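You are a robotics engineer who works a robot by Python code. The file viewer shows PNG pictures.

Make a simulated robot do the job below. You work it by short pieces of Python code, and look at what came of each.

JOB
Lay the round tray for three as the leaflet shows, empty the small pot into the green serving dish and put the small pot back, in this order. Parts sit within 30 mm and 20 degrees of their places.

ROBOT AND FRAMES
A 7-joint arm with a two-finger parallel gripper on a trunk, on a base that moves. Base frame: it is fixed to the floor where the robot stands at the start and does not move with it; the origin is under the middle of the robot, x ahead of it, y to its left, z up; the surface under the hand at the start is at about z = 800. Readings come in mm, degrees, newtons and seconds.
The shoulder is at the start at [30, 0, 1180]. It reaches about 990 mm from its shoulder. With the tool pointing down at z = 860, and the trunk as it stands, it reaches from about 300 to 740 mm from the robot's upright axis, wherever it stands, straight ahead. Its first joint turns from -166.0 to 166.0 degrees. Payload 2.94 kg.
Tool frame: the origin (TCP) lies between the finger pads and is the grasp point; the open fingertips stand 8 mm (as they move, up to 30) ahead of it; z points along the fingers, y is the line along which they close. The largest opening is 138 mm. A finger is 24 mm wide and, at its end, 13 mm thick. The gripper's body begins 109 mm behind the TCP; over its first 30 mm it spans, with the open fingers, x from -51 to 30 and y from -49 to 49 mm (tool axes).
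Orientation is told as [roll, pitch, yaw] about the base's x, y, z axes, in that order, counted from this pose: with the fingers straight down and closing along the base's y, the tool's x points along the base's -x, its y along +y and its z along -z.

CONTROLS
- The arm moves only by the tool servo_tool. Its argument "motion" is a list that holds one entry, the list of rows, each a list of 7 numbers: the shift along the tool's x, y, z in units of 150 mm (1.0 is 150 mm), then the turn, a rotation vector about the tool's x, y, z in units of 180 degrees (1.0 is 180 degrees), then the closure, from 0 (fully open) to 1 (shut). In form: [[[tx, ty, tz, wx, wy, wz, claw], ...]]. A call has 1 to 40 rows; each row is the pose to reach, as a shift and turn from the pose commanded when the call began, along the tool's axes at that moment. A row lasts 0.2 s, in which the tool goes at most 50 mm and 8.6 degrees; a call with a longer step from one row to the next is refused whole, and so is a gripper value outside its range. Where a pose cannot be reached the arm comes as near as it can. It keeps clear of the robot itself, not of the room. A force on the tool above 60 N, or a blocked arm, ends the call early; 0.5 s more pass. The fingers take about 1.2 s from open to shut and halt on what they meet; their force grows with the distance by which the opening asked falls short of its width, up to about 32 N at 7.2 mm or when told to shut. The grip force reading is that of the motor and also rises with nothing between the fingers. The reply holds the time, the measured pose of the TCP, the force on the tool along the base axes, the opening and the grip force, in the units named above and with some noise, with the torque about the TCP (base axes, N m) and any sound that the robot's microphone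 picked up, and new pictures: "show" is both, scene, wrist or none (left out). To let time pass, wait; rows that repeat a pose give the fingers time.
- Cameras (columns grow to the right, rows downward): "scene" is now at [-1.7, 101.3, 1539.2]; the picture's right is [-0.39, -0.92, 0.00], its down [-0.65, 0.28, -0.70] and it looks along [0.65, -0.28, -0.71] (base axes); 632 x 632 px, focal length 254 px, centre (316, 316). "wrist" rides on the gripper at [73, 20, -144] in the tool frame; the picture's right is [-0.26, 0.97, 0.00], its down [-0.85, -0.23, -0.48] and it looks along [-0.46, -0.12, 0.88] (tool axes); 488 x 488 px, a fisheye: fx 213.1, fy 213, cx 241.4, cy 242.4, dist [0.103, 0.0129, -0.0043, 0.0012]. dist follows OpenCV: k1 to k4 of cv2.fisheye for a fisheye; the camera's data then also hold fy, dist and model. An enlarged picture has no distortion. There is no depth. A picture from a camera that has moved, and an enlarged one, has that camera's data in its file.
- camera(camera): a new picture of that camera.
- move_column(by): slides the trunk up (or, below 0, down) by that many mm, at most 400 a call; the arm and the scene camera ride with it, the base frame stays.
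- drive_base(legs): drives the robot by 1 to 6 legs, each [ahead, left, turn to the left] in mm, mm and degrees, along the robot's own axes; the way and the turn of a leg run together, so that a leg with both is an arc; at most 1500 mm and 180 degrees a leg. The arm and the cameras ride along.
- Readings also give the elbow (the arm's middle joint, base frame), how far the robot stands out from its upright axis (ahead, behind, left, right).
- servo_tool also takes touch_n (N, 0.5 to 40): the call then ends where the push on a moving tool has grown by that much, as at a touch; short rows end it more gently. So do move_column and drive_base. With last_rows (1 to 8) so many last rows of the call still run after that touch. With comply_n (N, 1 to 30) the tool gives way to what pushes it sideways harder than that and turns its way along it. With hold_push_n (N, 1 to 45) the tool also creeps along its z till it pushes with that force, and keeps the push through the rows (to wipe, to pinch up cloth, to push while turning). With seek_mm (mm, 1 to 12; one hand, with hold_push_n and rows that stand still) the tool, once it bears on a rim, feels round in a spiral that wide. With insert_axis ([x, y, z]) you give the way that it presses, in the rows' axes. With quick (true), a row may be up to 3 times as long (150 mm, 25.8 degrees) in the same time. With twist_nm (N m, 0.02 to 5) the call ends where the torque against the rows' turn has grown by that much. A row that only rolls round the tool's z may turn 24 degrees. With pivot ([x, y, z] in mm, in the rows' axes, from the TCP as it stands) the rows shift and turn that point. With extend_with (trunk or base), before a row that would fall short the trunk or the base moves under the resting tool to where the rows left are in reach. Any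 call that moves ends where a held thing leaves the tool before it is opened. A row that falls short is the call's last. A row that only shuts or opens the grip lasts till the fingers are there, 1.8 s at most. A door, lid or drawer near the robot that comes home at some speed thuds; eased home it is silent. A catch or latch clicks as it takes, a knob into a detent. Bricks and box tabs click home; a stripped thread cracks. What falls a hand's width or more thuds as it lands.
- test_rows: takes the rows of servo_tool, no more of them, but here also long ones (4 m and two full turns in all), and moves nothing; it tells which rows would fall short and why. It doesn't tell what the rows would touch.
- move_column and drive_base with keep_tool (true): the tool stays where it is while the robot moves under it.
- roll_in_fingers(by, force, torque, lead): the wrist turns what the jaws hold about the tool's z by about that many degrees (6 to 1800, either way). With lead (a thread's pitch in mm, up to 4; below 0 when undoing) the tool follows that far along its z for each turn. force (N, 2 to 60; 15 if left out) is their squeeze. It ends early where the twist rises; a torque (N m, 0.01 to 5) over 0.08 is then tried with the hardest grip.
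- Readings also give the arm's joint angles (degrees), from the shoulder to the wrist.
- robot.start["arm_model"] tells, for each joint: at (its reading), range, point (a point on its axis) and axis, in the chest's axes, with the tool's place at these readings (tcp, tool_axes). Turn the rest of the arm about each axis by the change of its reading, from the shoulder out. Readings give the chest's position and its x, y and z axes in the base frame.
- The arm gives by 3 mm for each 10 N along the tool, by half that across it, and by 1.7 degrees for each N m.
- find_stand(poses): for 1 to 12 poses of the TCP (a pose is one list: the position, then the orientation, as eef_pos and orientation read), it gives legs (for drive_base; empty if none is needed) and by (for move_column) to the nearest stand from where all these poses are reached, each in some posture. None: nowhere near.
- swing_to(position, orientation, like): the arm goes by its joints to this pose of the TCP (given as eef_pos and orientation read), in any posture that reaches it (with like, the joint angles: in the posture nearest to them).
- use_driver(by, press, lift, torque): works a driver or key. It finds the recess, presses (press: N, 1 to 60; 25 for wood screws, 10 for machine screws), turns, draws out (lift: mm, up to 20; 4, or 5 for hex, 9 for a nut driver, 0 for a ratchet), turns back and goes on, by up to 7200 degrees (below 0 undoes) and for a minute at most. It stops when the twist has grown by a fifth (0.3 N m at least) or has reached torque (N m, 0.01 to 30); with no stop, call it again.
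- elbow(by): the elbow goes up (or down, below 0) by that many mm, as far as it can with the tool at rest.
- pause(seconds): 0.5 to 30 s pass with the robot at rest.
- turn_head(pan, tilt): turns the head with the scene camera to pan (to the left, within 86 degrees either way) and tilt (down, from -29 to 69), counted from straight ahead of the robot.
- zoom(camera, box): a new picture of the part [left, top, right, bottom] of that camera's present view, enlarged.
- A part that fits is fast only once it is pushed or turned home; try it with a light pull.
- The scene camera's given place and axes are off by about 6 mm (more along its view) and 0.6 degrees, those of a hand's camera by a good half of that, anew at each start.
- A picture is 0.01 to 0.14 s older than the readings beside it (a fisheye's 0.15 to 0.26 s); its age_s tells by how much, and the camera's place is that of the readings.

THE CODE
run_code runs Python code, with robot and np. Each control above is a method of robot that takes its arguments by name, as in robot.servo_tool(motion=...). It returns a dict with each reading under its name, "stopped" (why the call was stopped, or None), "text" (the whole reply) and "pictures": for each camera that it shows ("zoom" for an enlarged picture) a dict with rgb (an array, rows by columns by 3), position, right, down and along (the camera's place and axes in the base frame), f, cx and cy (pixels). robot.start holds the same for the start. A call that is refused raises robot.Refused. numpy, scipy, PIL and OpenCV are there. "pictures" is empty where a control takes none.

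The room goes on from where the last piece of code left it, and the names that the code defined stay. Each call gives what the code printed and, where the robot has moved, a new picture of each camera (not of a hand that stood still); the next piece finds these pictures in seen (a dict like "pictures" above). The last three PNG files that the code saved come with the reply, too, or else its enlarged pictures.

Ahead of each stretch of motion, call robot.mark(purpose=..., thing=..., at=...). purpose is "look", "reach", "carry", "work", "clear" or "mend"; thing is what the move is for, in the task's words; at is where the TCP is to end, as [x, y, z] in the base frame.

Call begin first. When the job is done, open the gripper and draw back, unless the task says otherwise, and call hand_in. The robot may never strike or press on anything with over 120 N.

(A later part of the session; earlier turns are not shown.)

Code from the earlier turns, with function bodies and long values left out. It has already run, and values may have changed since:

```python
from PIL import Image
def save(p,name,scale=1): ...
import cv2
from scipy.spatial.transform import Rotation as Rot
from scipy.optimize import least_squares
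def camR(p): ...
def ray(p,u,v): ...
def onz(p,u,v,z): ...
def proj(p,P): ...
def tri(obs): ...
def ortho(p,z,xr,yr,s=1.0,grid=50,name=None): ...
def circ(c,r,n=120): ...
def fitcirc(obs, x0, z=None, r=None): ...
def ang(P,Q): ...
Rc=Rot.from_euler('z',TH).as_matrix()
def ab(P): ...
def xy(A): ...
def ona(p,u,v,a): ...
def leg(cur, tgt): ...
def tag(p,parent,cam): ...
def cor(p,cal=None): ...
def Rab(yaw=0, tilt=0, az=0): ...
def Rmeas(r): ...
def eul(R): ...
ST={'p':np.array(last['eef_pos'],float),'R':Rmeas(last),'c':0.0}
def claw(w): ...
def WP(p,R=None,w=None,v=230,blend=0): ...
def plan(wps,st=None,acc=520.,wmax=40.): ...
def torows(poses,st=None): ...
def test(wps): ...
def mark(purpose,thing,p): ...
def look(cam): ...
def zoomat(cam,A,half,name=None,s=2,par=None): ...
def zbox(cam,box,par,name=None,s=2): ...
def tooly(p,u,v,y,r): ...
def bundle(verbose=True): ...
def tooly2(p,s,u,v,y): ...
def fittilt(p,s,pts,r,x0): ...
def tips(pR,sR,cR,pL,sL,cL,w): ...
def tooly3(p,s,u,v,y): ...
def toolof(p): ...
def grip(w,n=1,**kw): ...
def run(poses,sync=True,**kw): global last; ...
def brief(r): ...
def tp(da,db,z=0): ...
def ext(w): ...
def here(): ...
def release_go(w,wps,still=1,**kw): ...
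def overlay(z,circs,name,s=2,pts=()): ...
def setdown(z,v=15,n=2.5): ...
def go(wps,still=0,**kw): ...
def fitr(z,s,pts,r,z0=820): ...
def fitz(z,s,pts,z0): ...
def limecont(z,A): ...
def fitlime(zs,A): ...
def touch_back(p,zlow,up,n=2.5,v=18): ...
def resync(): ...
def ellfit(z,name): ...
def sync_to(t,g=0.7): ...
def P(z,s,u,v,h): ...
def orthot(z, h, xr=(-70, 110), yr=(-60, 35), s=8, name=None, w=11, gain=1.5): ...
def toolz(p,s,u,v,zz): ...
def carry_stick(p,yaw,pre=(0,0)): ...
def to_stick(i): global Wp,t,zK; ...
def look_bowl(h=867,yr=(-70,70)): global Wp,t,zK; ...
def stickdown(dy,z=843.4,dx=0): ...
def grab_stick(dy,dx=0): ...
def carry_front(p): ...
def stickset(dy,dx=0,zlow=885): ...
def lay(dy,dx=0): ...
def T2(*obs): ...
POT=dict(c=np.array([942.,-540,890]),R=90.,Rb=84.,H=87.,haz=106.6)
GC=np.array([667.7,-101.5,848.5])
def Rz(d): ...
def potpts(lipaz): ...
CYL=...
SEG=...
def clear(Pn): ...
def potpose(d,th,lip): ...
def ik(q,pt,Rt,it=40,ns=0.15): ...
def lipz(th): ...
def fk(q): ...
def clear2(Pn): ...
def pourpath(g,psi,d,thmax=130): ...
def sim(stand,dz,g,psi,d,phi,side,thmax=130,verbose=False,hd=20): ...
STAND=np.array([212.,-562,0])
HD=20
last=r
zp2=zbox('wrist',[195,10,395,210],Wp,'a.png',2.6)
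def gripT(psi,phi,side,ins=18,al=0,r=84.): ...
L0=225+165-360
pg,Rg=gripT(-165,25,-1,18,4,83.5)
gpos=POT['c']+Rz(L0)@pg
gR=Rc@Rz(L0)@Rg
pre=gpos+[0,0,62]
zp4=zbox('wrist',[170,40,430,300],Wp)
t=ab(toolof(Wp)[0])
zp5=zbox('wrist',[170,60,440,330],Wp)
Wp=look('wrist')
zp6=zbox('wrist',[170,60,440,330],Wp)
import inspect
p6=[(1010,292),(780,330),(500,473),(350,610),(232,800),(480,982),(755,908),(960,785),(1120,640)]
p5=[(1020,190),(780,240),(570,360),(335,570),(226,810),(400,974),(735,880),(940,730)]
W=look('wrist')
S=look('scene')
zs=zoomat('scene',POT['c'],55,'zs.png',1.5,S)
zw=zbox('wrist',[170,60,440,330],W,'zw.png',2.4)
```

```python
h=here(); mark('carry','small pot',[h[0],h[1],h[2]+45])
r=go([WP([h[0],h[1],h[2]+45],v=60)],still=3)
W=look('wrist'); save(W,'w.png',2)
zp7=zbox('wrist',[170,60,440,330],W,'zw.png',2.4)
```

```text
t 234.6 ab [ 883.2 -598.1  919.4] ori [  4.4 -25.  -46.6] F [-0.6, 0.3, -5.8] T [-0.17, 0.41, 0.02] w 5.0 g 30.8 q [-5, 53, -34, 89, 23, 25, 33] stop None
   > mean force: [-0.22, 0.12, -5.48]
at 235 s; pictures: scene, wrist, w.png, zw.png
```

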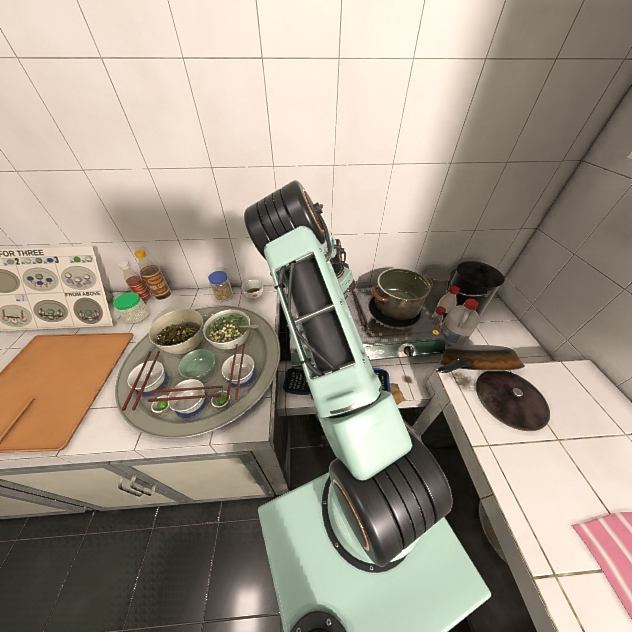

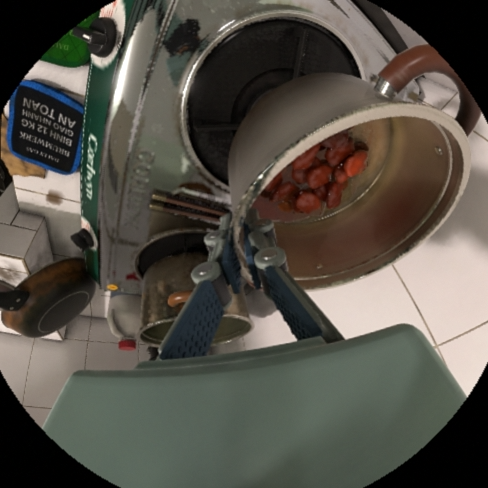

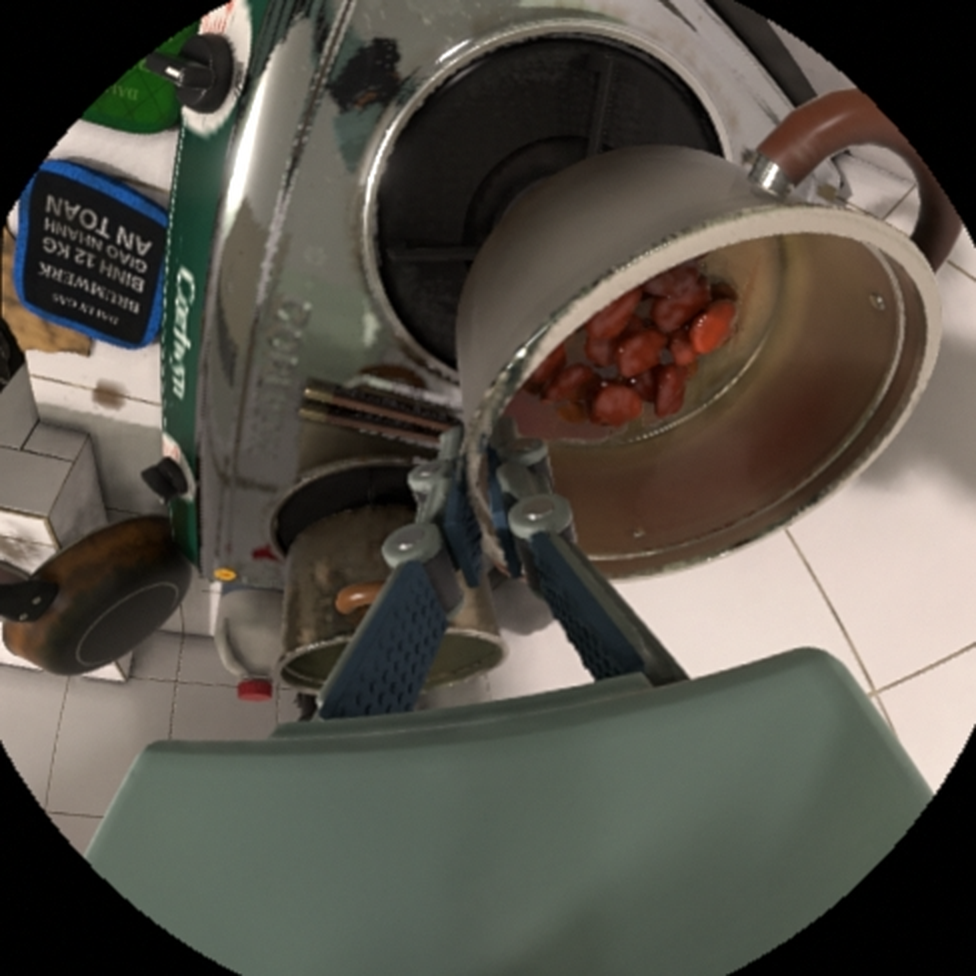

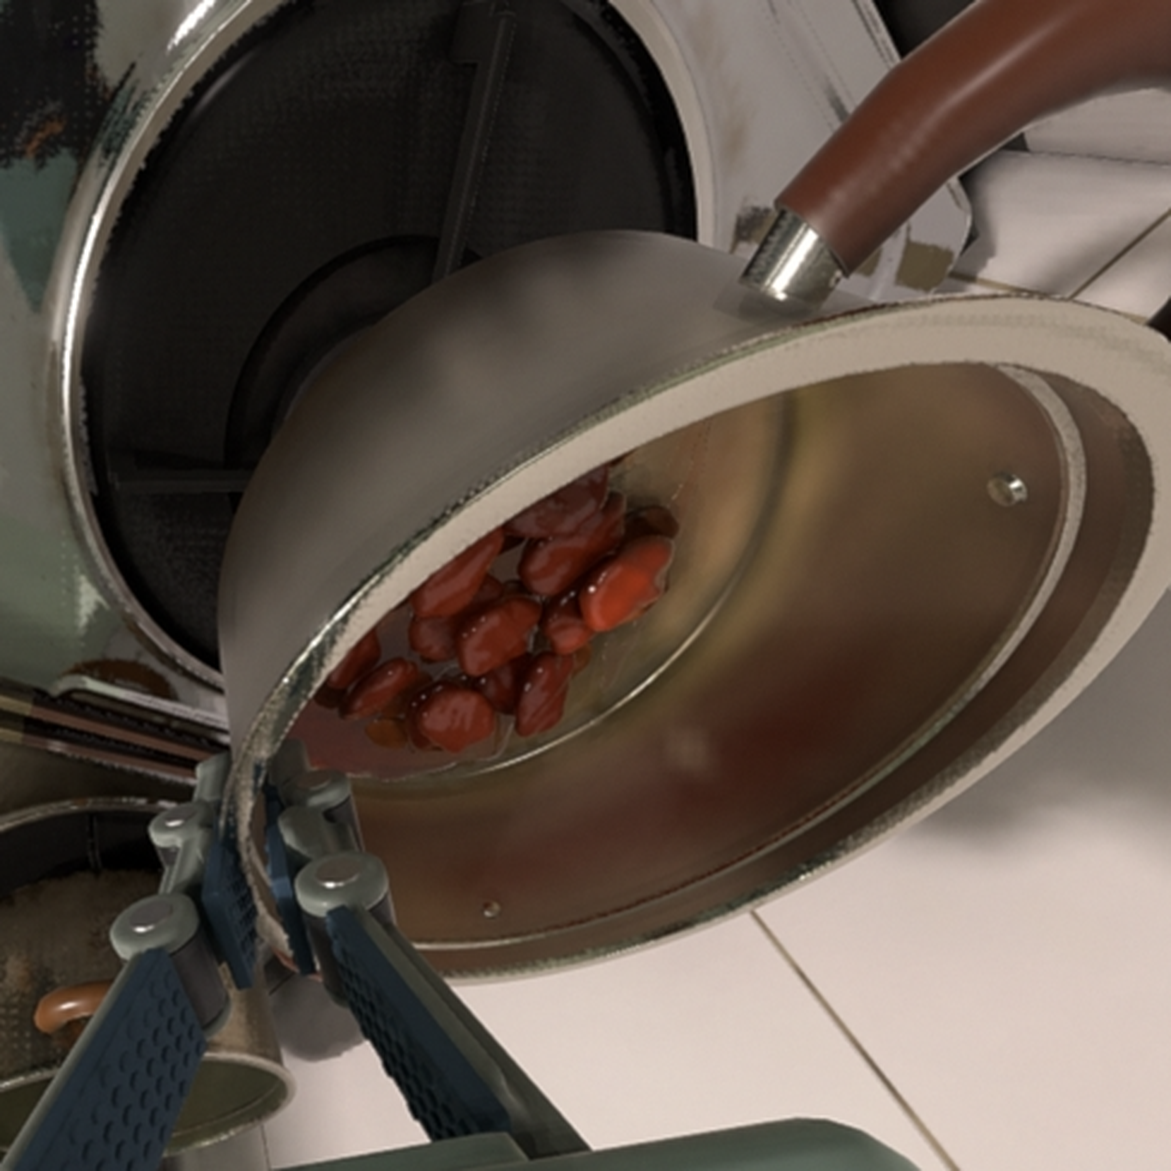

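```python
zq=zbox('wrist',[215,50,485,320],W,'zq.png',2.4)
zr=zbox('wrist',[215,50,485,320],W)
save(zp5,'zp5.png',2.4)
print(zq['rgb'].shape, {k:v for k,v in zq.items() if k not in('rgb',)})
```

```text
(488, 488, 3) {'position': array([ 551.8, -766.9, 1021.8]), 'right': array([0.9726, 0.1517, 0.1758]), 'down': array([-0.041 , -0.6328,  0.7732]), 'along': array([ 0.2286, -0.7593, -0.6092]), 'f': 181.4, 'cx': 98.8, 'cy': 388.8, 'age_s': 0.22, 'Rp': array([[ 0.9727, -0.0406,  0.2283],
       [ 0.1518, -0.6326, -0.7595],
       [ 0.1753,  0.7734, -0.6092]]), 'cam': 'wrist'}
at 239 s; pictures: zq.png, zp5.png
```

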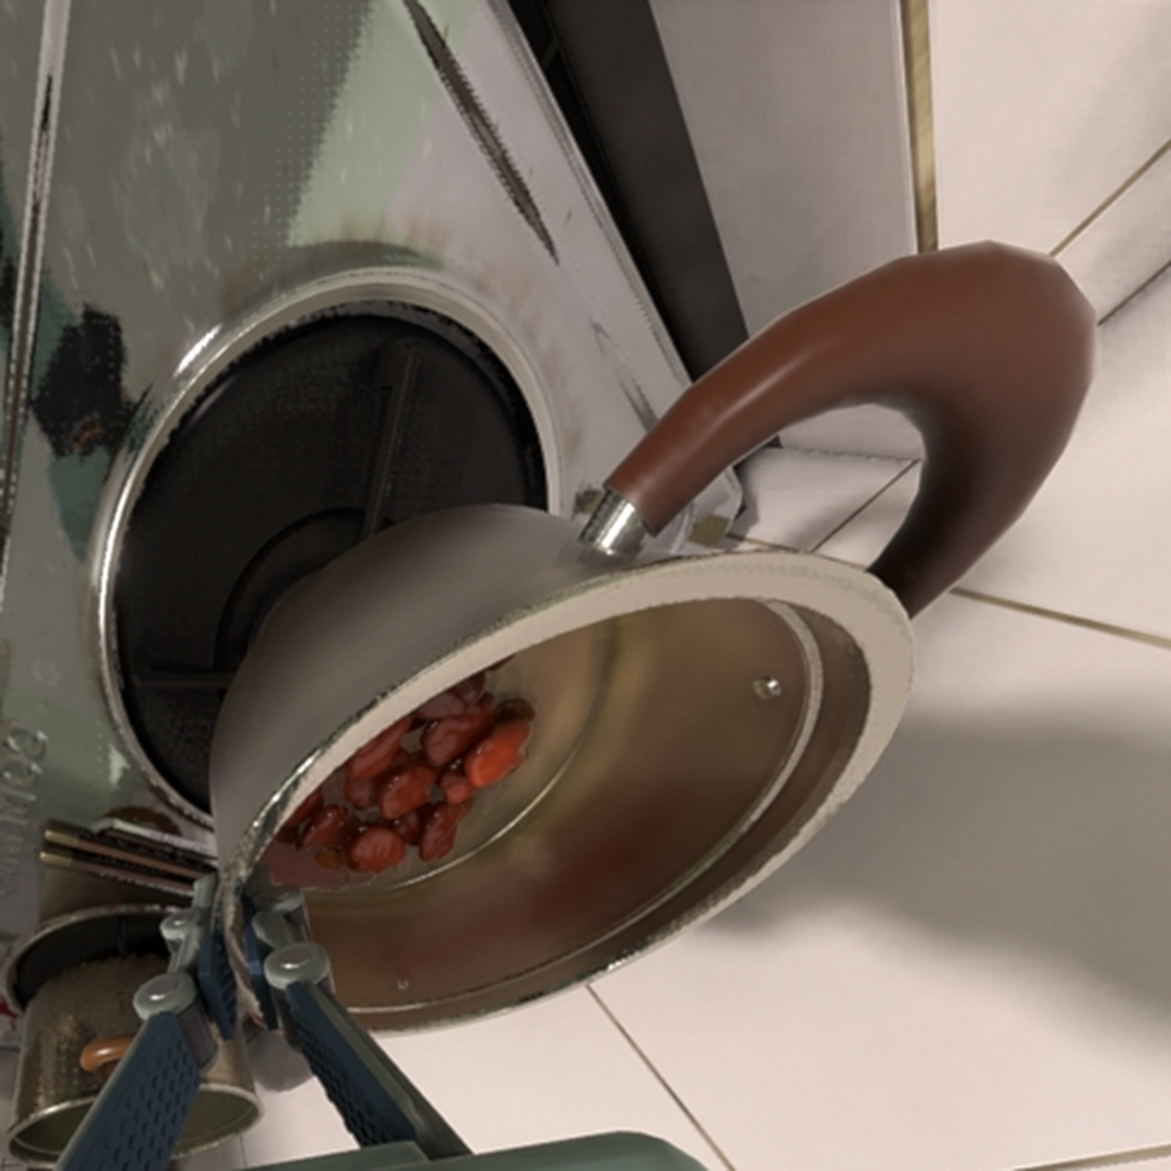

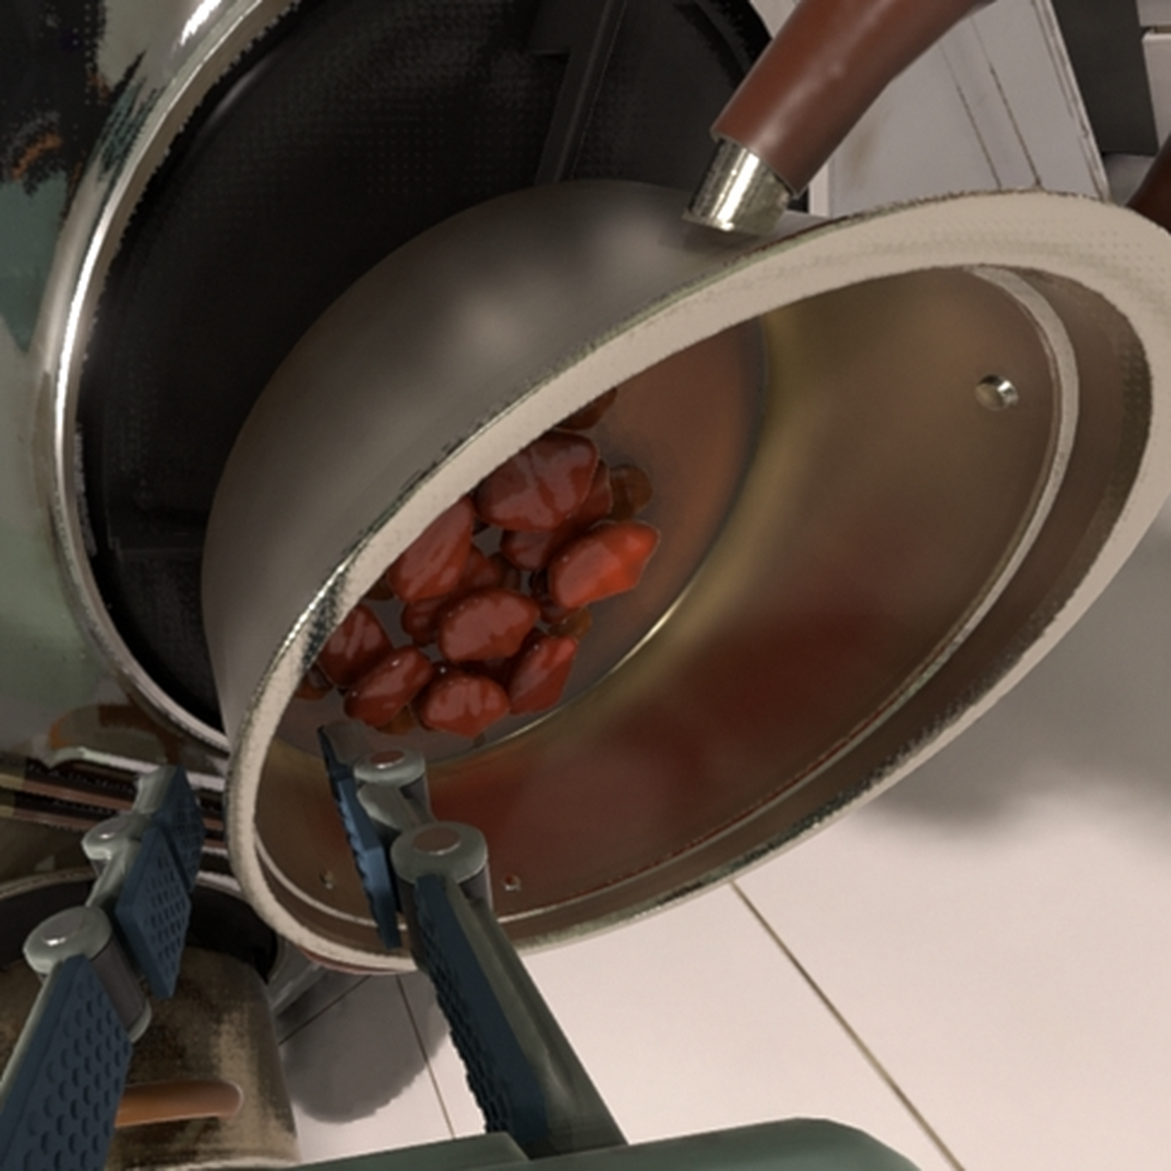

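```python
s=2.4
D5=dict(z=zp5,out=[(1020,191),(900,203),(780,243),(570,362),(420,478),(335,572),(255,700),(226,810),(250,905),(400,973),(560,946),(735,880),(940,752),(1080,615)],
 inn=[(1000,264),(880,276),(760,316),(560,422),(400,556),(255,800),(1152,420),(1125,320)],
 sil=[(590,180),(440,224),(300,334),(220,478),(203,590)],
 pts=[(996,392),(512,884),(714,131),(797,195),(684,216)])
D7=dict(z=zp7,out=[(1010,294),(900,301),(780,331),(640,393),(500,476),(350,610),(265,720),(224,830),(480,982),(620,958),(755,908),(960,790),(1120,645)],
 inn=[(960,364),(850,374),(720,414),(600,470),(500,528),(380,626),(1155,500),(1125,415)],
 sil=[(610,231),(470,262),(320,366),(240,498),(219,610)],
 pts=[(1006,490),(490,909),(777,206),(848,275),(742,280)])
def potR(x): return Rot.from_rotvec(np.radians(x[3:6])).as_matrix()
tt=np.linspace(0,2*np.pi,721)
def ring(x,r,z): return x[:3]+(potR(x)@np.c_[r*np.cos(tt),r*np.sin(tt),np.full_like(tt,z)].T).T
def dist2(curve,p):
    A,B=curve[:-1],curve[1:];d=B-A;u=np.clip(((p-A)*d).sum(1)/(d*d).sum(1),0,1);e=p-A-u[:,None]*d;k=np.argmin((e*e).sum(1))
    return np.sign(d[k,0]*e[k,1]-d[k,1]*e[k,0])*np.linalg.norm(e[k])
def resid(D,x,sh,F):
    q=cor(D['z']);o=[]
    for key,r,z in (('out',90.5,-0.5),('inn',sh[0],0),('sil',sh[1],sh[2])):
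        cv=proj(q,xy(ring(x,r,z)) if False else np.array([xy(p) for p in ring(x,r,z)]))*s
        w=0.5 if key=='sil' else 1
        o+=[w*dist2(cv,np.array(p,float)) for p in D[key]]
    for f,p in zip(F,D['pts']): o+=list(proj(q,xy(x[:3]+potR(x)@f))*s-p)
    return o
def oncyl(z,p,c,r,far):
    q=cor(z);o=ab(q['position'])-c;d=ab(ray(q,p[0]/s,p[1]/s));A=d[:2]@d[:2];B=o[:2]@d[:2];C=o[:2]@o[:2]-r*r;t=(-B+(1 if far else -1)*np.sqrt(max(B*B-A*C,0)))/A;return o+t*d
F0=np.array([oncyl(zp5,p,POT['c'],r,f) for p,r,f in zip(D5['pts'],(80,80,98,98,86),(1,1,0,0,0))]);print(F0.round(1))
r0=np.hypot(F0[:,0],F0[:,1])
for free in (0,1):
    def res(v):
        x5=np.r_[v[:3],v[3:5]*free,0];x7=v[5:11];sh=v[11:14];F=v[14:].reshape(-1,3)
        return np.r_[resid(D5,x5,sh,F),resid(D7,x7,sh,F),(np.hypot(F[:,0],F[:,1])-r0)*[1,1,.4,.4,.6],(sh-[81.5,80,-80])*[1,.3,.2],v[3:5]*0.01]
    o=least_squares(res,np.r_[POT['c'],0,0,POT['c']+[2,-4,49],2,-3,0,81.5,80,-80,F0.ravel()],diff_step=None,x_scale=1.0);v=o.x
    x5=np.r_[v[:3],v[3:5]*free,0];x7=v[5:11]
    print('free',free,'x5',x5.round(1),'x7',x7.round(1),'shape',v[11:14].round(1),'rms',np.std(o.fun).round(2),'n7',(potR(x7)@[0,0,1]).round(3),'rel',np.degrees(Rot.from_matrix(potR(x7)@potR(x5).T).as_rotvec()).round(1))
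    globals()['fit%d'%free]=(x5,x7,v[11:14])
for z in (zp5,zp7):
    t,R=toolof(z);print(ab(t).round(1),np.degrees(Rot.from_matrix(Rc.T@R@gR.T@Rc).as_rotvec()).round(2))
print(here(),np.degrees(Rot.from_matrix(Rc.T@ST['R']@gR.T@Rc).as_rotvec()).round(2))
```

```text
[[  1.6  80.  -12.9]
 [ 52.  -60.8 -21.1]
 [-66.8  71.7 -21.7]
 [-73.7  64.6   6.8]
 [-48.7  70.9 -41.4]]
free 0 x5 [ 941.3 -536.5  893.4   -0.     0.     0. ] x7 [ 942.1 -544.6  944.4    1.8   -2.5   -5.6] shape [ 84.2  83.5 -89.8] rms 1.87 n7 [-0.045 -0.03   0.999] rel [ 1.8 -2.5 -5.6]
free 1 x5 [ 941.7 -536.4  893.5   -0.5   -0.5    0. ] x7 [ 942.5 -544.5  944.2    1.8   -2.7   -6.2] shape [ 84.3  84.2 -89.7] rms 1.56 n7 [-0.049 -0.029  0.998] rel [ 2.3 -2.2 -6.1]
[ 885.2 -598.   874. ] [ 0.19 -0.11  0.1 ]
[ 882.2 -599.5  920.5] [-0.09  0.11  0.11]
[ 883.78872586 -598.76351636  918.35912554] [-0.21  0.18  0.05]
at 239 s; pictures: none, as the robot has not moved
```

```python
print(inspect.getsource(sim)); print(CYL,SEG); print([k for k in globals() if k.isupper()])
x5,x7,sh=fit0
t7,R7=toolof(zp7); Rt=Rc.T@R7; t7=ab(t7)
LZ=35.6
Rp7=potR(x7)@Rz(LZ)
pg_old,Rg_old=pg.copy(),Rg.copy()
pgN=Rp7.T@(t7-x7[:3]);RgN=Rp7.T@Rt
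print(pgN.round(1),pg_old.round(1),np.degrees(Rot.from_matrix(RgN@Rg_old.T).as_rotvec()).round(1))
```

```text
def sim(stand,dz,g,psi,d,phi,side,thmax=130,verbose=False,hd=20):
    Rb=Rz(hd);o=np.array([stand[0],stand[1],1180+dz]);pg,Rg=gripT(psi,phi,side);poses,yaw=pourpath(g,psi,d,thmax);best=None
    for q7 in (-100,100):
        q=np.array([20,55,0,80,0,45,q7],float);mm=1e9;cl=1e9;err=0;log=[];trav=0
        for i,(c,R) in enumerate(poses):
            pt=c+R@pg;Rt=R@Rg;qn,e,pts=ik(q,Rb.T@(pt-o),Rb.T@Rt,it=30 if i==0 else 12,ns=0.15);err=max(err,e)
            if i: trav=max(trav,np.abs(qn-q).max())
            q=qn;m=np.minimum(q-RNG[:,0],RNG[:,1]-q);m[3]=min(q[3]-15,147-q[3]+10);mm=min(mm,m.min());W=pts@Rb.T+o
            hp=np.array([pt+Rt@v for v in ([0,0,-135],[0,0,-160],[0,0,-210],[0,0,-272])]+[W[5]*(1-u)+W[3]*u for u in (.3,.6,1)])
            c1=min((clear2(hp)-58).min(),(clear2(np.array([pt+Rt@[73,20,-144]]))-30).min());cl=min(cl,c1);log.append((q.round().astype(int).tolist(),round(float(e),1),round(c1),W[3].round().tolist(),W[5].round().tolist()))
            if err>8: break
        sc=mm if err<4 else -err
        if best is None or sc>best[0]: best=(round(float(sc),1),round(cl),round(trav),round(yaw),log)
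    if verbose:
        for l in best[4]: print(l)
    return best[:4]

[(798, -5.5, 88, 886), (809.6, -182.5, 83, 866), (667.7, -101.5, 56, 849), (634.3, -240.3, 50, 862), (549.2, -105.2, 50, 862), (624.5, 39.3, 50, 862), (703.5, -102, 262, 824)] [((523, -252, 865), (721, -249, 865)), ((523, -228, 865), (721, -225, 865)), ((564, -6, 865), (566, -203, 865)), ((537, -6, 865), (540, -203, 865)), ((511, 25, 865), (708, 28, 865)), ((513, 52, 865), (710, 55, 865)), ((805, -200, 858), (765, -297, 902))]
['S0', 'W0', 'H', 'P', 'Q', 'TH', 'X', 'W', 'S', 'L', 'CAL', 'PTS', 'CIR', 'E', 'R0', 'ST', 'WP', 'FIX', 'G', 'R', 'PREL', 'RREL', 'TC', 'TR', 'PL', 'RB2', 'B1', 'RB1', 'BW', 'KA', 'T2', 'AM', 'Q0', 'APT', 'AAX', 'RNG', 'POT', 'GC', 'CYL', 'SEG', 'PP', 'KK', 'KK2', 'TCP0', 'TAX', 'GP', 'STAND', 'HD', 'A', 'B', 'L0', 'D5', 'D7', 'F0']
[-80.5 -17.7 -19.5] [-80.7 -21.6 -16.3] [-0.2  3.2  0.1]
at 239 s; pictures: none, as the robot has not moved
```

```python
pg,Rg=pgN,RgN
PPn=potpts(35.6)
d=150.
def lipxy(th,back=22.):
    b=np.interp(th,[15,55],[90,back]);return GC[:2]-(Rz(d)@[b,0,0])[:2]
def ppose(th,z=None,back=22.): return potpose(d,th,np.r_[lipxy(th,back),lipz(th) if z is None else z])
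def toolpose(c,R): return c+R@pg,Rc@R@Rg
c0=here()-Rc.T@ST['R']@Rg.T@pg; R0p=Rc.T@ST['R']@Rg.T
print(c0.round(1),Rot.from_matrix(R0p).as_euler('ZYX',degrees=True).round(1))
cE,RE=ppose(15,1000)
carry=[]
for u in np.linspace(0,1,11)[1:]:
    c=c0*(1-u)+cE*u; c[2]=c0[2]+(cE[2]-c0[2])*min(1,1-(1-min(1,u/0.55))**2)
    carry.append((c,Rz(30+120*u)@Rot.from_euler('y',-3*(1-u)**2+15*u*u,degrees=True).as_matrix()))
tilt=[ppose(th) for th in (25,35,45,55,65,75,85,95,105,115,125,130,135,140)]
def check(poses,q0):
    Rb=Rz(HD);o=np.array([STAND[0],STAND[1],1179.]);q=np.array(q0,float)
    for c,R in poses:
        pt=c+R@pg;Rt=R@Rg;q,e,pts=ik(q,Rb.T@(pt-o),Rb.T@Rt,it=15,ns=0.15);Wp=pts@Rb.T+o
        hp=np.array([pt+Rt@v for v in ([0,0,-135],[0,0,-160],[0,0,-210],[0,0,-272])]+[Wp[5]*(1-u)+Wp[3]*u for u in (.3,.6,1)])
        pp=c+PPn@R.T;cp=clear2(pp);k=cp.argmin()
        print('tilt',round(np.degrees(np.arccos(R[2,2]))),'c',c.round().tolist(),'pot',round(cp[k]),pp[k].round().tolist(),'hand',(clear2(hp)-58).round().astype(int).tolist(),'cam',round(clear2(np.array([pt+Rt@[73,20,-144]]))[0]-30),'wr',hp[3].round().tolist(),'q',q.round().astype(int).tolist(),round(float(e),1))
print(STAND,HD)
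check(carry+tilt,last['joint angles'])
```

```text
[ 943.8 -543.8  942.1] [29.9 -3.   0.1]
[ 212. -562.    0.] 20
tilt 2 c [931.0, -508.0, 969.0] pot 133 [890.0, -435.0, 883.0] hand [248, 255, 275, 307, 352, 417, 512] cam 211 wr [781.0, -524.0, 1193.0] q [-4, 47, -30, 92, 20, 24, 23] 0.0
tilt 1 c [919.0, -473.0, 990.0] pot 104 [880.0, -398.0, 904.0] hand [248, 258, 283, 321, 372, 441, 536] cam 220 wr [777.0, -516.0, 1216.0] q [-1, 43, -24, 93, 17, 24, 13] 0.0
tilt 0 c [907.0, -438.0, 1007.0] pot 106 [864.0, -365.0, 920.0] hand [245, 258, 288, 330, 385, 455, 552] cam 228 wr [779.0, -505.0, 1235.0] q [2, 40, -18, 92, 15, 26, 4] 0.0
tilt 1 c [895.0, -402.0, 1017.0] pot 84 [832.0, -348.0, 929.0] hand [239, 254, 288, 334, 390, 461, 558] cam 231 wr [785.0, -489.0, 1248.0] q [5, 39, -13, 90, 13, 28, -6] 0.0
tilt 3 c [882.0, -367.0, 1023.0] pot 59 [814.0, -323.0, 933.0] hand [230, 246, 283, 333, 388, 459, 558] cam 229 wr [793.0, -468.0, 1256.0] q [6, 40, -8, 86, 11, 31, -15] 0.0
tilt 5 c [870.0, -332.0, 1023.0] pot 39 [794.0, -306.0, 932.0] hand [218, 236, 274, 326, 380, 450, 551] cam 222 wr [802.0, -441.0, 1260.0] q [7, 41, -3, 83, 9, 33, -23] 0.0
tilt 7 c [858.0, -296.0, 1023.0] pot 29 [779.0, -297.0, 932.0] hand [207, 226, 266, 319, 371, 439, 540] cam 213 wr [810.0, -409.0, 1264.0] q [7, 43, 1, 78, 6, 36, -31] 0.0
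tilt 9 c [845.0, -261.0, 1023.0] pot 27 [772.0, -289.0, 932.0] hand [201, 220, 261, 314, 361, 426, 525] cam 206 wr [816.0, -373.0, 1267.0] q [6, 46, 5, 74, 4, 38, -38] 0.0
tilt 12 c [833.0, -225.0, 1023.0] pot 32 [773.0, -277.0, 932.0] hand [200, 219, 259, 312, 352, 412, 509] cam 201 wr [820.0, -334.0, 1270.0] q [4, 48, 8, 68, 1, 41, -46] 0.0
tilt 15 c [821.0, -190.0, 1023.0] pot 40 [777.0, -256.0, 932.0] hand [206, 223, 262, 313, 345, 399, 489] cam 201 wr [820.0, -293.0, 1273.0] q [2, 51, 11, 63, -1, 44, -54] 0.0
tilt 25 c [802.0, -179.0, 1015.0] pot 34 [767.0, -159.0, 900.0] hand [200, 218, 256, 307, 357, 425, 512] cam 195 wr [762.0, -259.0, 1269.0] q [-7, 45, 3, 75, -8, 32, -45] 0.0
tilt 35 c [780.0, -166.0, 1015.0] pot 30 [764.0, -157.0, 896.0] hand [207, 225, 264, 315, 377, 444, 527] cam 202 wr [702.0, -225.0, 1267.0] q [-22, 40, -10, 84, -17, 24, -32] 0.0
tilt 45 c [757.0, -153.0, 1014.0] pot 27 [758.0, -154.0, 893.0] hand [218, 236, 275, 327, 382, 438, 532] cam 213 wr [641.0, -190.0, 1255.0] q [-41, 40, -28, 91, -27, 19, -16] 0.0
tilt 55 c [731.0, -138.0, 1012.0] pot 27 [751.0, -150.0, 893.0] hand [223, 242, 276, 309, 364, 427, 529] cam 230 wr [581.0, -155.0, 1235.0] q [-61, 46, -45, 96, -34, 17, -2] 0.0
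tilt 65 c [720.0, -132.0, 1008.0] pot 29 [757.0, -153.0, 895.0] hand [216, 232, 250, 280, 339, 407, 514] cam 230 wr [537.0, -130.0, 1207.0] q [-74, 55, -57, 98, -37, 17, 9] 0.0
tilt 75 c [707.0, -124.0, 1000.0] pot 30 [761.0, -155.0, 896.0] hand [200, 204, 220, 244, 306, 381, 494] cam 217 wr [497.0, -106.0, 1168.0] q [-82, 65, -64, 99, -39, 20, 16] 0.0
tilt 85 c [694.0, -116.0, 989.0] pot 31 [762.0, -156.0, 897.0] hand [169, 172, 183, 204, 269, 351, 466] cam 192 wr [460.0, -85.0, 1121.0] q [-88, 75, -67, 98, -40, 25, 23] 0.0
tilt 95 c [680.0, -109.0, 976.0] pot 23 [717.0, -70.0, 903.0] hand [136, 137, 144, 162, 237, 322, 439] cam 165 wr [430.0, -68.0, 1068.0] q [-91, 83, -66, 95, -44, 34, 28] 0.0
tilt 105 c [667.0, -101.0, 963.0] pot 17 [716.0, -63.0, 898.0] hand [103, 101, 107, 125, 208, 292, 416] cam 136 wr [405.0, -54.0, 1013.0] q [-92, 88, -62, 90, -49, 45, 33] 0.0
tilt 115 c [654.0, -93.0, 954.0] pot 16 [713.0, -61.0, 894.0] hand [72, 70, 74, 90, 173, 264, 392] cam 112 wr [388.0, -44.0, 960.0] q [-91, 92, -57, 84, -54, 58, 35] 0.0
tilt 125 c [642.0, -87.0, 946.0] pot 16 [710.0, -52.0, 897.0] hand [44, 44, 50, 49, 139, 232, 362] cam 86 wr [379.0, -38.0, 907.0] q [-88, 96, -52, 77, -60, 71, 34] 0.0
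tilt 130 c [637.0, -84.0, 941.0] pot 16 [708.0, -51.0, 896.0] hand [31, 30, 31, 23, 121, 214, 344] cam 72 wr [377.0, -37.0, 881.0] q [-86, 97, -49, 73, -65, 78, 34] 0.0
tilt 135 c [632.0, -81.0, 936.0] pot 17 [706.0, -50.0, 895.0] hand [18, 18, 10, -4, 102, 194, 323] cam 59 wr [378.0, -38.0, 854.0] q [-84, 100, -47, 69, -68, 84, 32] 0.0
tilt 140 c [627.0, -78.0, 930.0] pot 17 [704.0, -49.0, 894.0] hand [7, 7, -11, -30, 83, 173, 301] cam 45 wr [380.0, -39.0, 828.0] q [-82, 103, -46, 64, -71, 89, 30] 0.0
at 239 s; pictures: none, as the robot has not moved
```

```python
cE,RE=ppose(15,1008)
carry=[]
for u in np.linspace(0,1,11)[1:]:
    c=c0*(1-u)+cE*u; c[2]=c0[2]+(cE[2]-c0[2])*(1-(1-min(1,u/0.55))**2)
    carry.append((c,Rz(30+120*u)@Rot.from_euler('y',-3*(1-u)**2+15*u*u,degrees=True).as_matrix()))
seq=carry+[ppose(25,982),ppose(35,966),ppose(45),ppose(52),ppose(58)]
wps=[WP(*toolpose(c,R),v=170 if i<10 else 115,blend=15 if i<len(seq)-1 else 0) for i,(c,R) in enumerate(seq)]
test(wps)
ps=plan(wps);print(len(ps))
rr=np.array(torows(ps));print(np.round([np.linalg.norm(ps[i+1][0]-ps[i][0]) for i in range(len(ps)-1)]),np.round([np.degrees(Rot.from_matrix(ps[i+1][1]@ps[i][1].T).magnitude()) for i in range(len(ps)-1)],1))
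```

```text
33 every row is in reach
33
[16. 19. 18. 18. 17. 17. 18. 18. 18. 19. 19. 20. 21. 21. 22. 23. 23. 24. 24. 25. 14. 10. 10. 11. 12. 13. 14. 13. 15. 14. 14.  6.] [5.1 5.9 5.9 5.9 5.9 5.9 5.9 5.9 5.9 5.9 5.9 5.9 5.9 5.9 5.9 5.9 5.9 5.9 5.9 5.9 3.8 4.  4.  4.  4.  4.  4.  4.  3.9 4.  3.9 1.8]
at 242 s; pictures: scene, wrist
```

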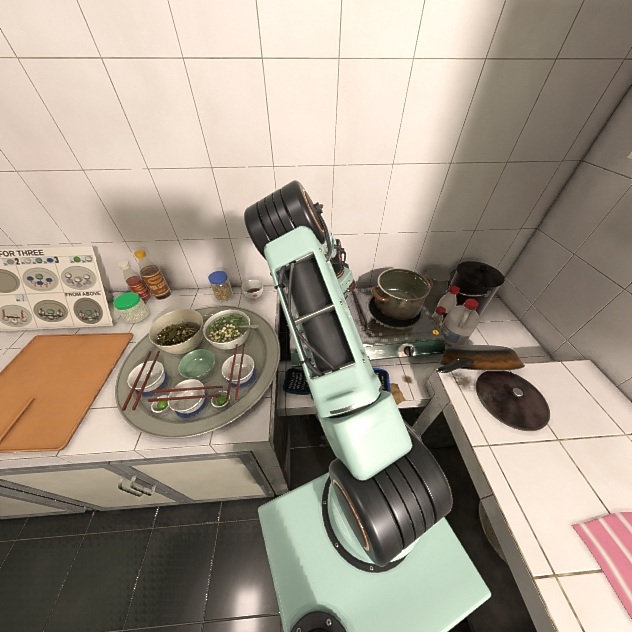

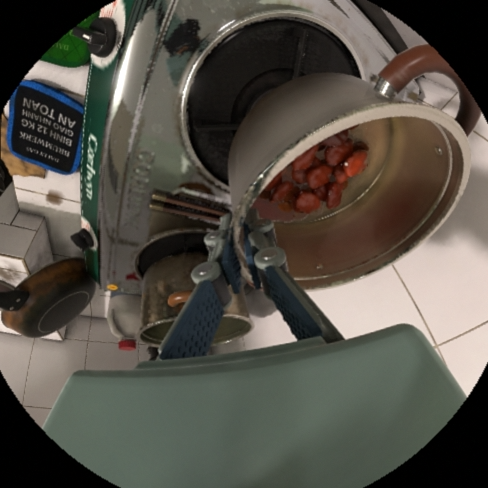

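```python
mark('carry','small pot',toolpose(*seq[-1])[0])
r=go(wps,still=2)
def shots(name='',box=[110,285,285,460]):
    global W,S,zs,zw
    W=look('wrist');S=look('scene')
    zs=zbox('scene',box,S,'zs.png',1.7)
    zw=zbox('wrist',[170,100,450,380],W,'zw.png',2.2)
shots()
```

```text
t 249.8 ab [ 785.4 -149.5 1071.3] ori [-54.4  -1.6  88.3] F [0.1, -0.7, -5.0] T [-0.03, -0.09, 0.01] w 5.0 g 30.1 q [-68, 49, -54, 98, -27, 14, -5] stop None
   > mean force: [0.27, -0.16, -5.04]
   dev [-2.9  1.1  2.6] [ 0.2 -0.3  0.1]
at 251 s; pictures: scene, wrist, zs.png, zw.png
```

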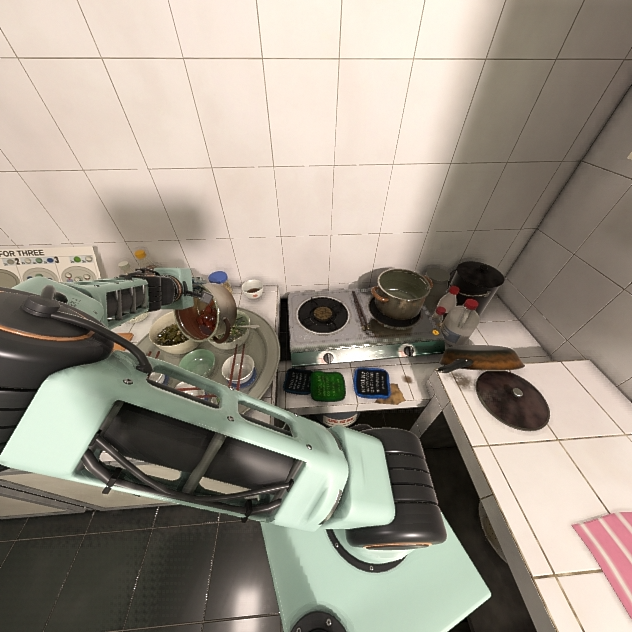

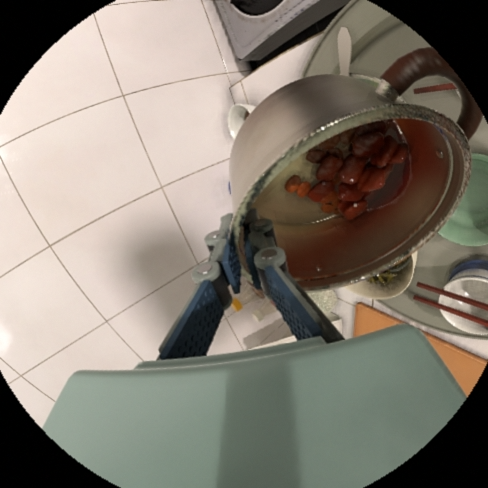

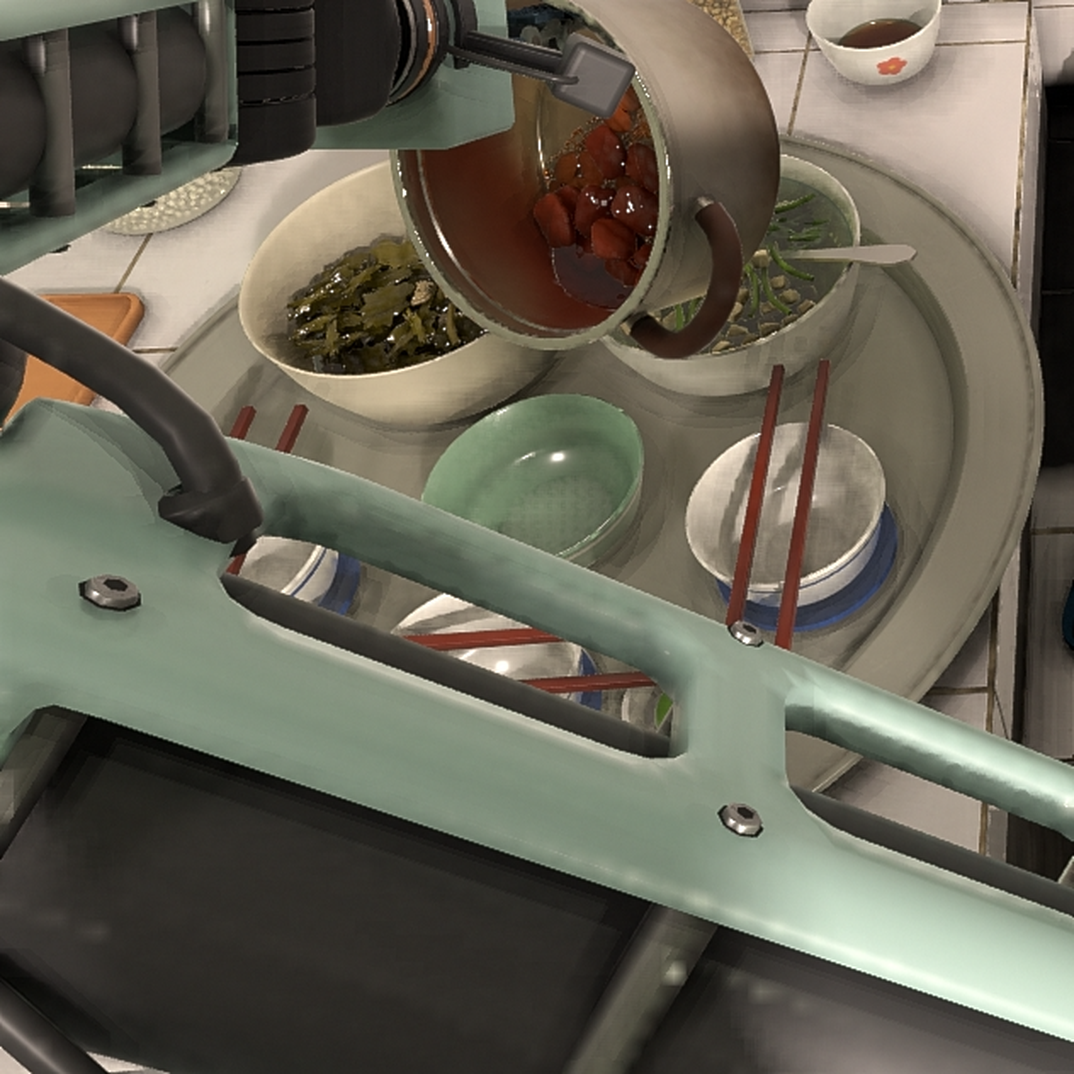

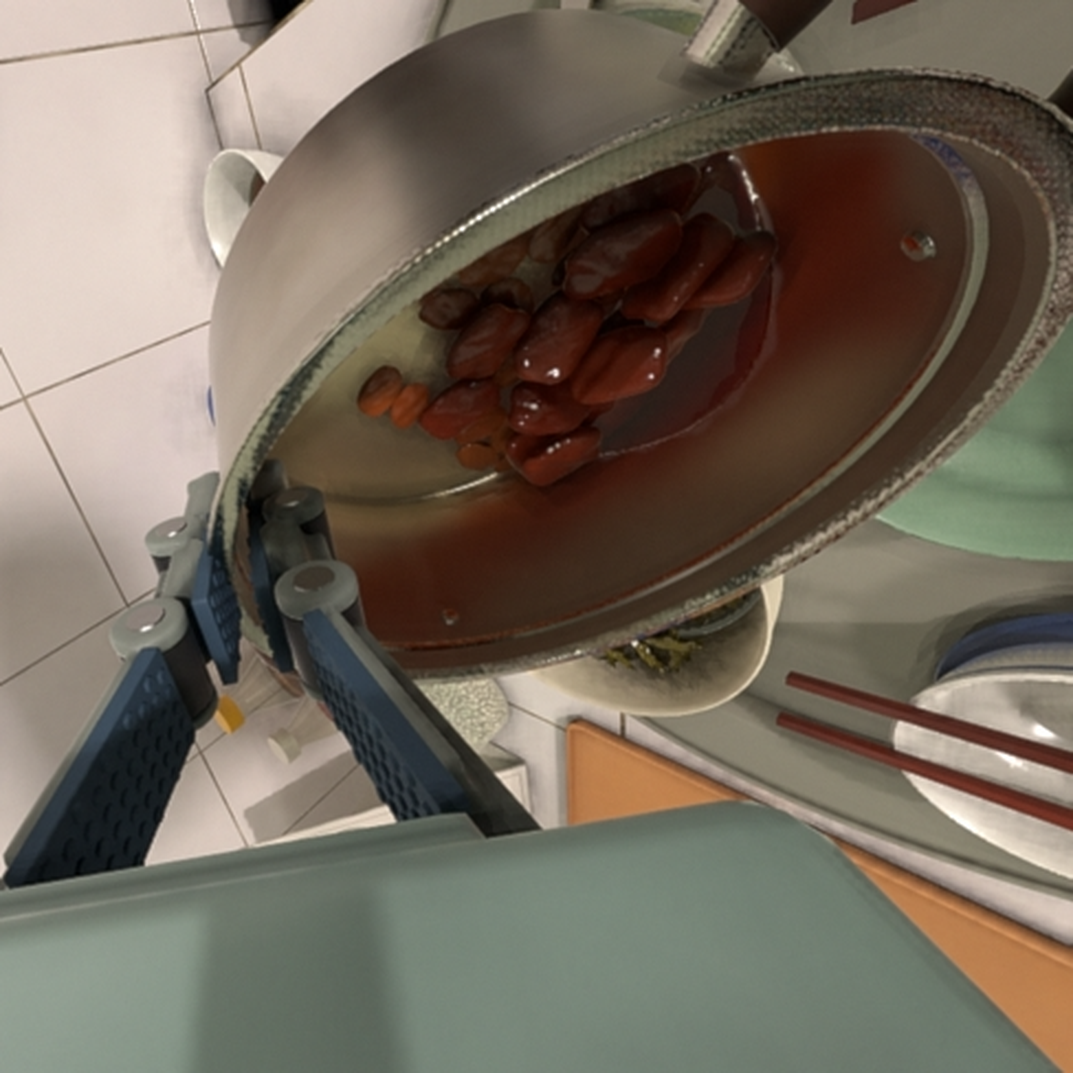

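```python
def potnow(r=None):
    r=r or last;R=Rc.T@Rmeas(r)@Rg.T;c=ab(r['eef_pos'])-R@pg;return c,R
def ov2(z,name,s,r=None):
    c,R=potnow(r);t=np.linspace(0,2*np.pi,60,endpoint=False)
    im=np.ascontiguousarray(np.array(Image.fromarray(z['rgb'].astype('uint8')).resize((int(z['rgb'].shape[1]*s),)*2,Image.LANCZOS)));q=cor(z)
    def dots(Ps,col,rad=2):
        for p in Ps:
            if (xy(p)-q['position'])@q['along']<5 and q.get('model')!='fisheye': continue
            u,v=proj(q,xy(p))*s
            if 0<=u<im.shape[1] and 0<=v<im.shape[0]: cv2.circle(im,(int(round(u)),int(round(v))),rad,col,-1)
    dots(c+np.c_[90.5*np.cos(t),90.5*np.sin(t),0*t]@R.T,(255,255,0))
    dots(GC+np.c_[56*np.cos(t),56*np.sin(t),0*t],(255,0,0))
    lip=c+R@[88,0,0];dots([[lip[0],lip[1],zz] for zz in np.linspace(lip[2],GC[2],8)],(0,255,255),3)
    Image.fromarray(im).save(name);print('lip',lip.round(1),'rel dish',(Rz(d).T@(lip-GC)).round(1),'tilt',np.degrees(np.arccos(R[2,2])).round(1))
zs2=zbox('scene',[160,285,260,385],S)
ov2(zs2,'o1.png',1.7); ov2(W,'o2.png',2.2)
```

```text
lip [ 685.1 -111.3  938.6] rel dish [-20.   -0.2  90.1] tilt 58.0
lip [ 685.1 -111.3  938.6] rel dish [-20.   -0.2  90.1] tilt 58.0
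at 252 s; pictures: o1.png, o2.png
```

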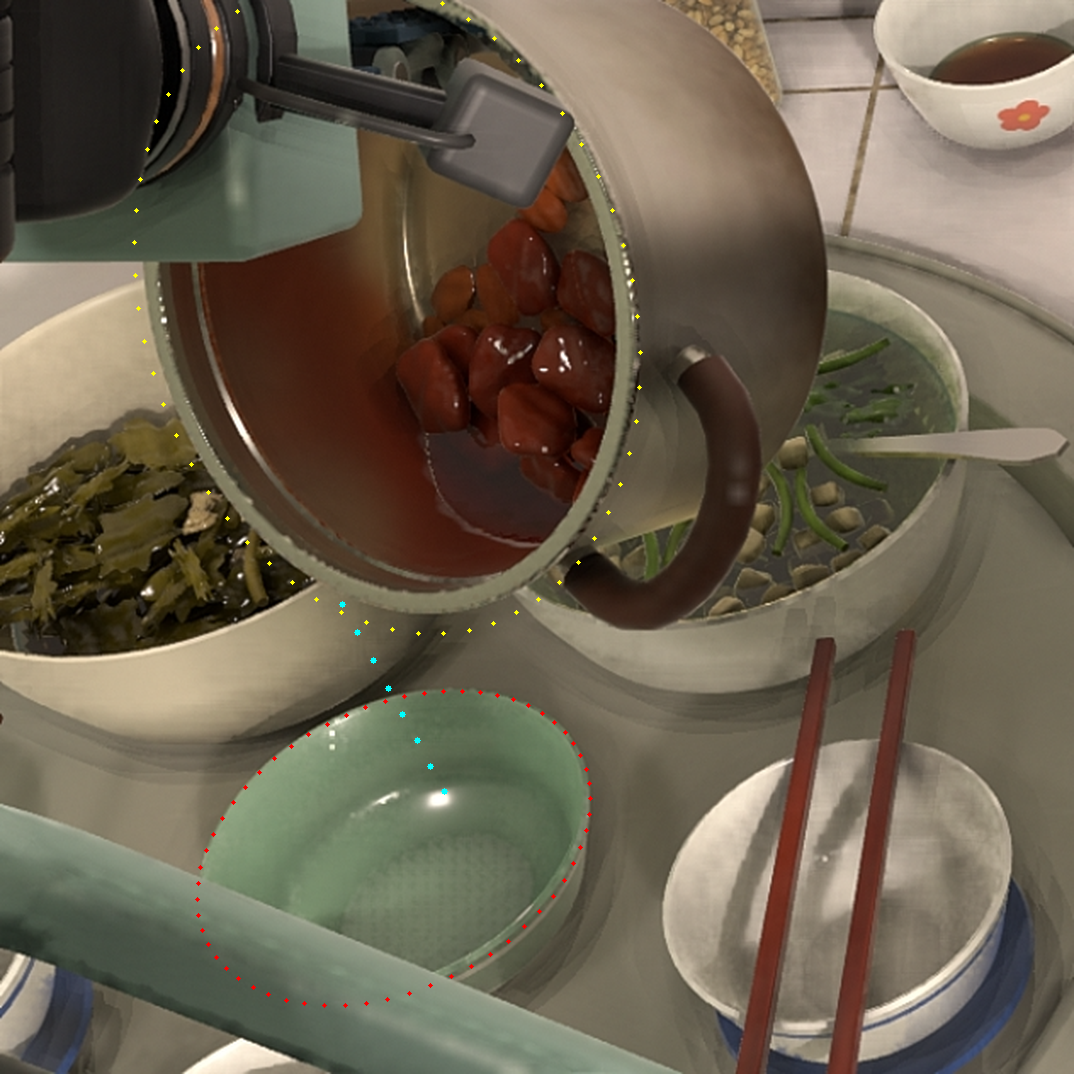

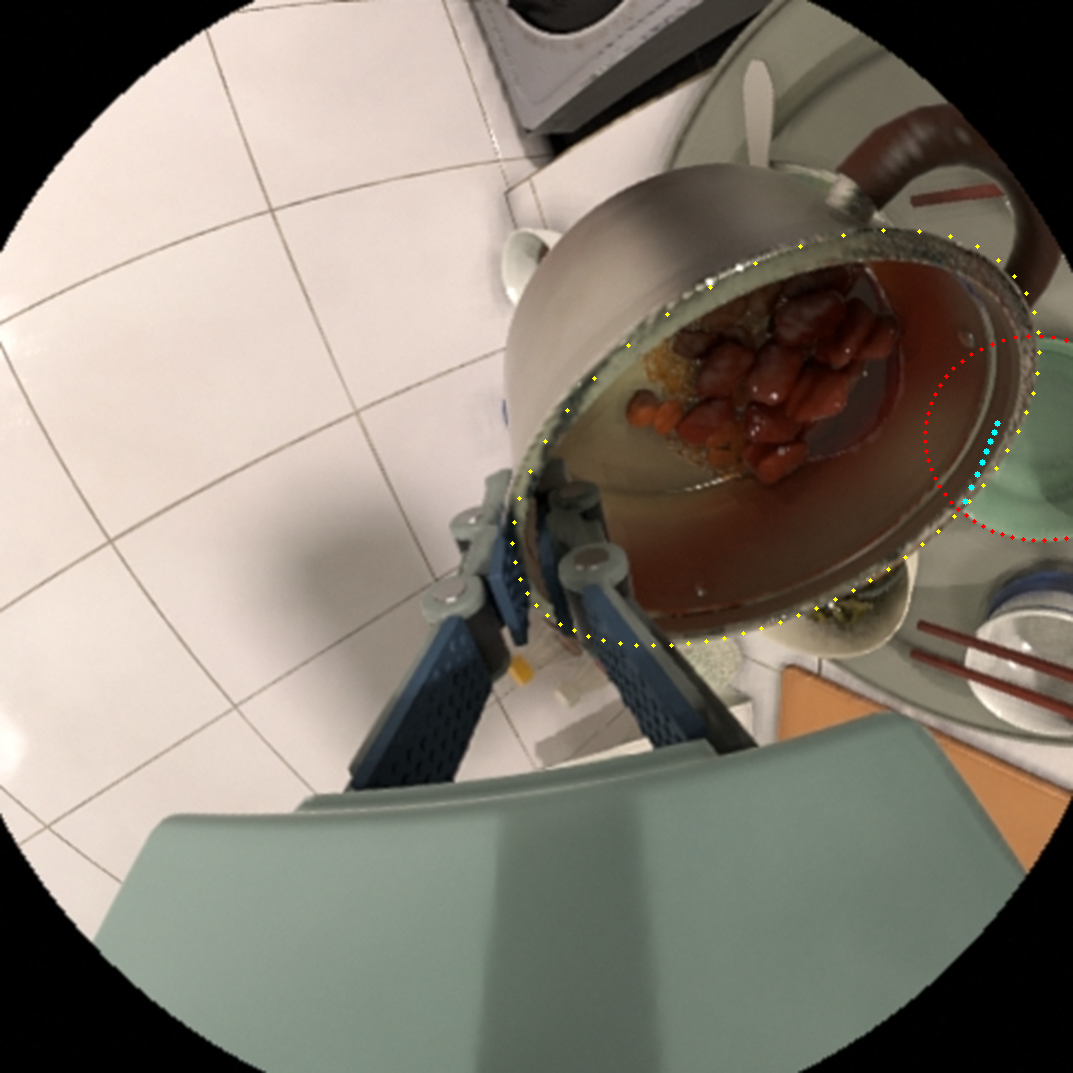

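```python
seq=[ppose(th,back=20.) for th in (65,72,79,86,92,98,104)]
wps=[WP(*toolpose(c,R),v=70,blend=5 if i<len(seq)-1 else 0) for i,(c,R) in enumerate(seq)]
mark('work','small pot',toolpose(*seq[-1])[0])
r=go(wps,still=2)
shots(); ov2(W,'o2.png',2.2)
```

```text
t 256.2 ab [ 671.4  -85.2 1050.6] ori [-96.3  18.7  81.3] F [-0.2, -0.9, -5.2] T [0.22, 0.1, -0.02] w 5.0 g 30.6 q [-97, 97, -73, 93, -29, 36, 21] stop None
   > mean force: [0.12, 0.23, -4.67]
   dev [-3.2 -0.2  3.6] [ 0.2 -0.1 -0. ]
lip [ 681.4 -110.8  882.2] rel dish [-16.5   1.2  33.7] tilt 103.9
at 257 s; pictures: scene, wrist, zs.png, zw.png, o2.png
```

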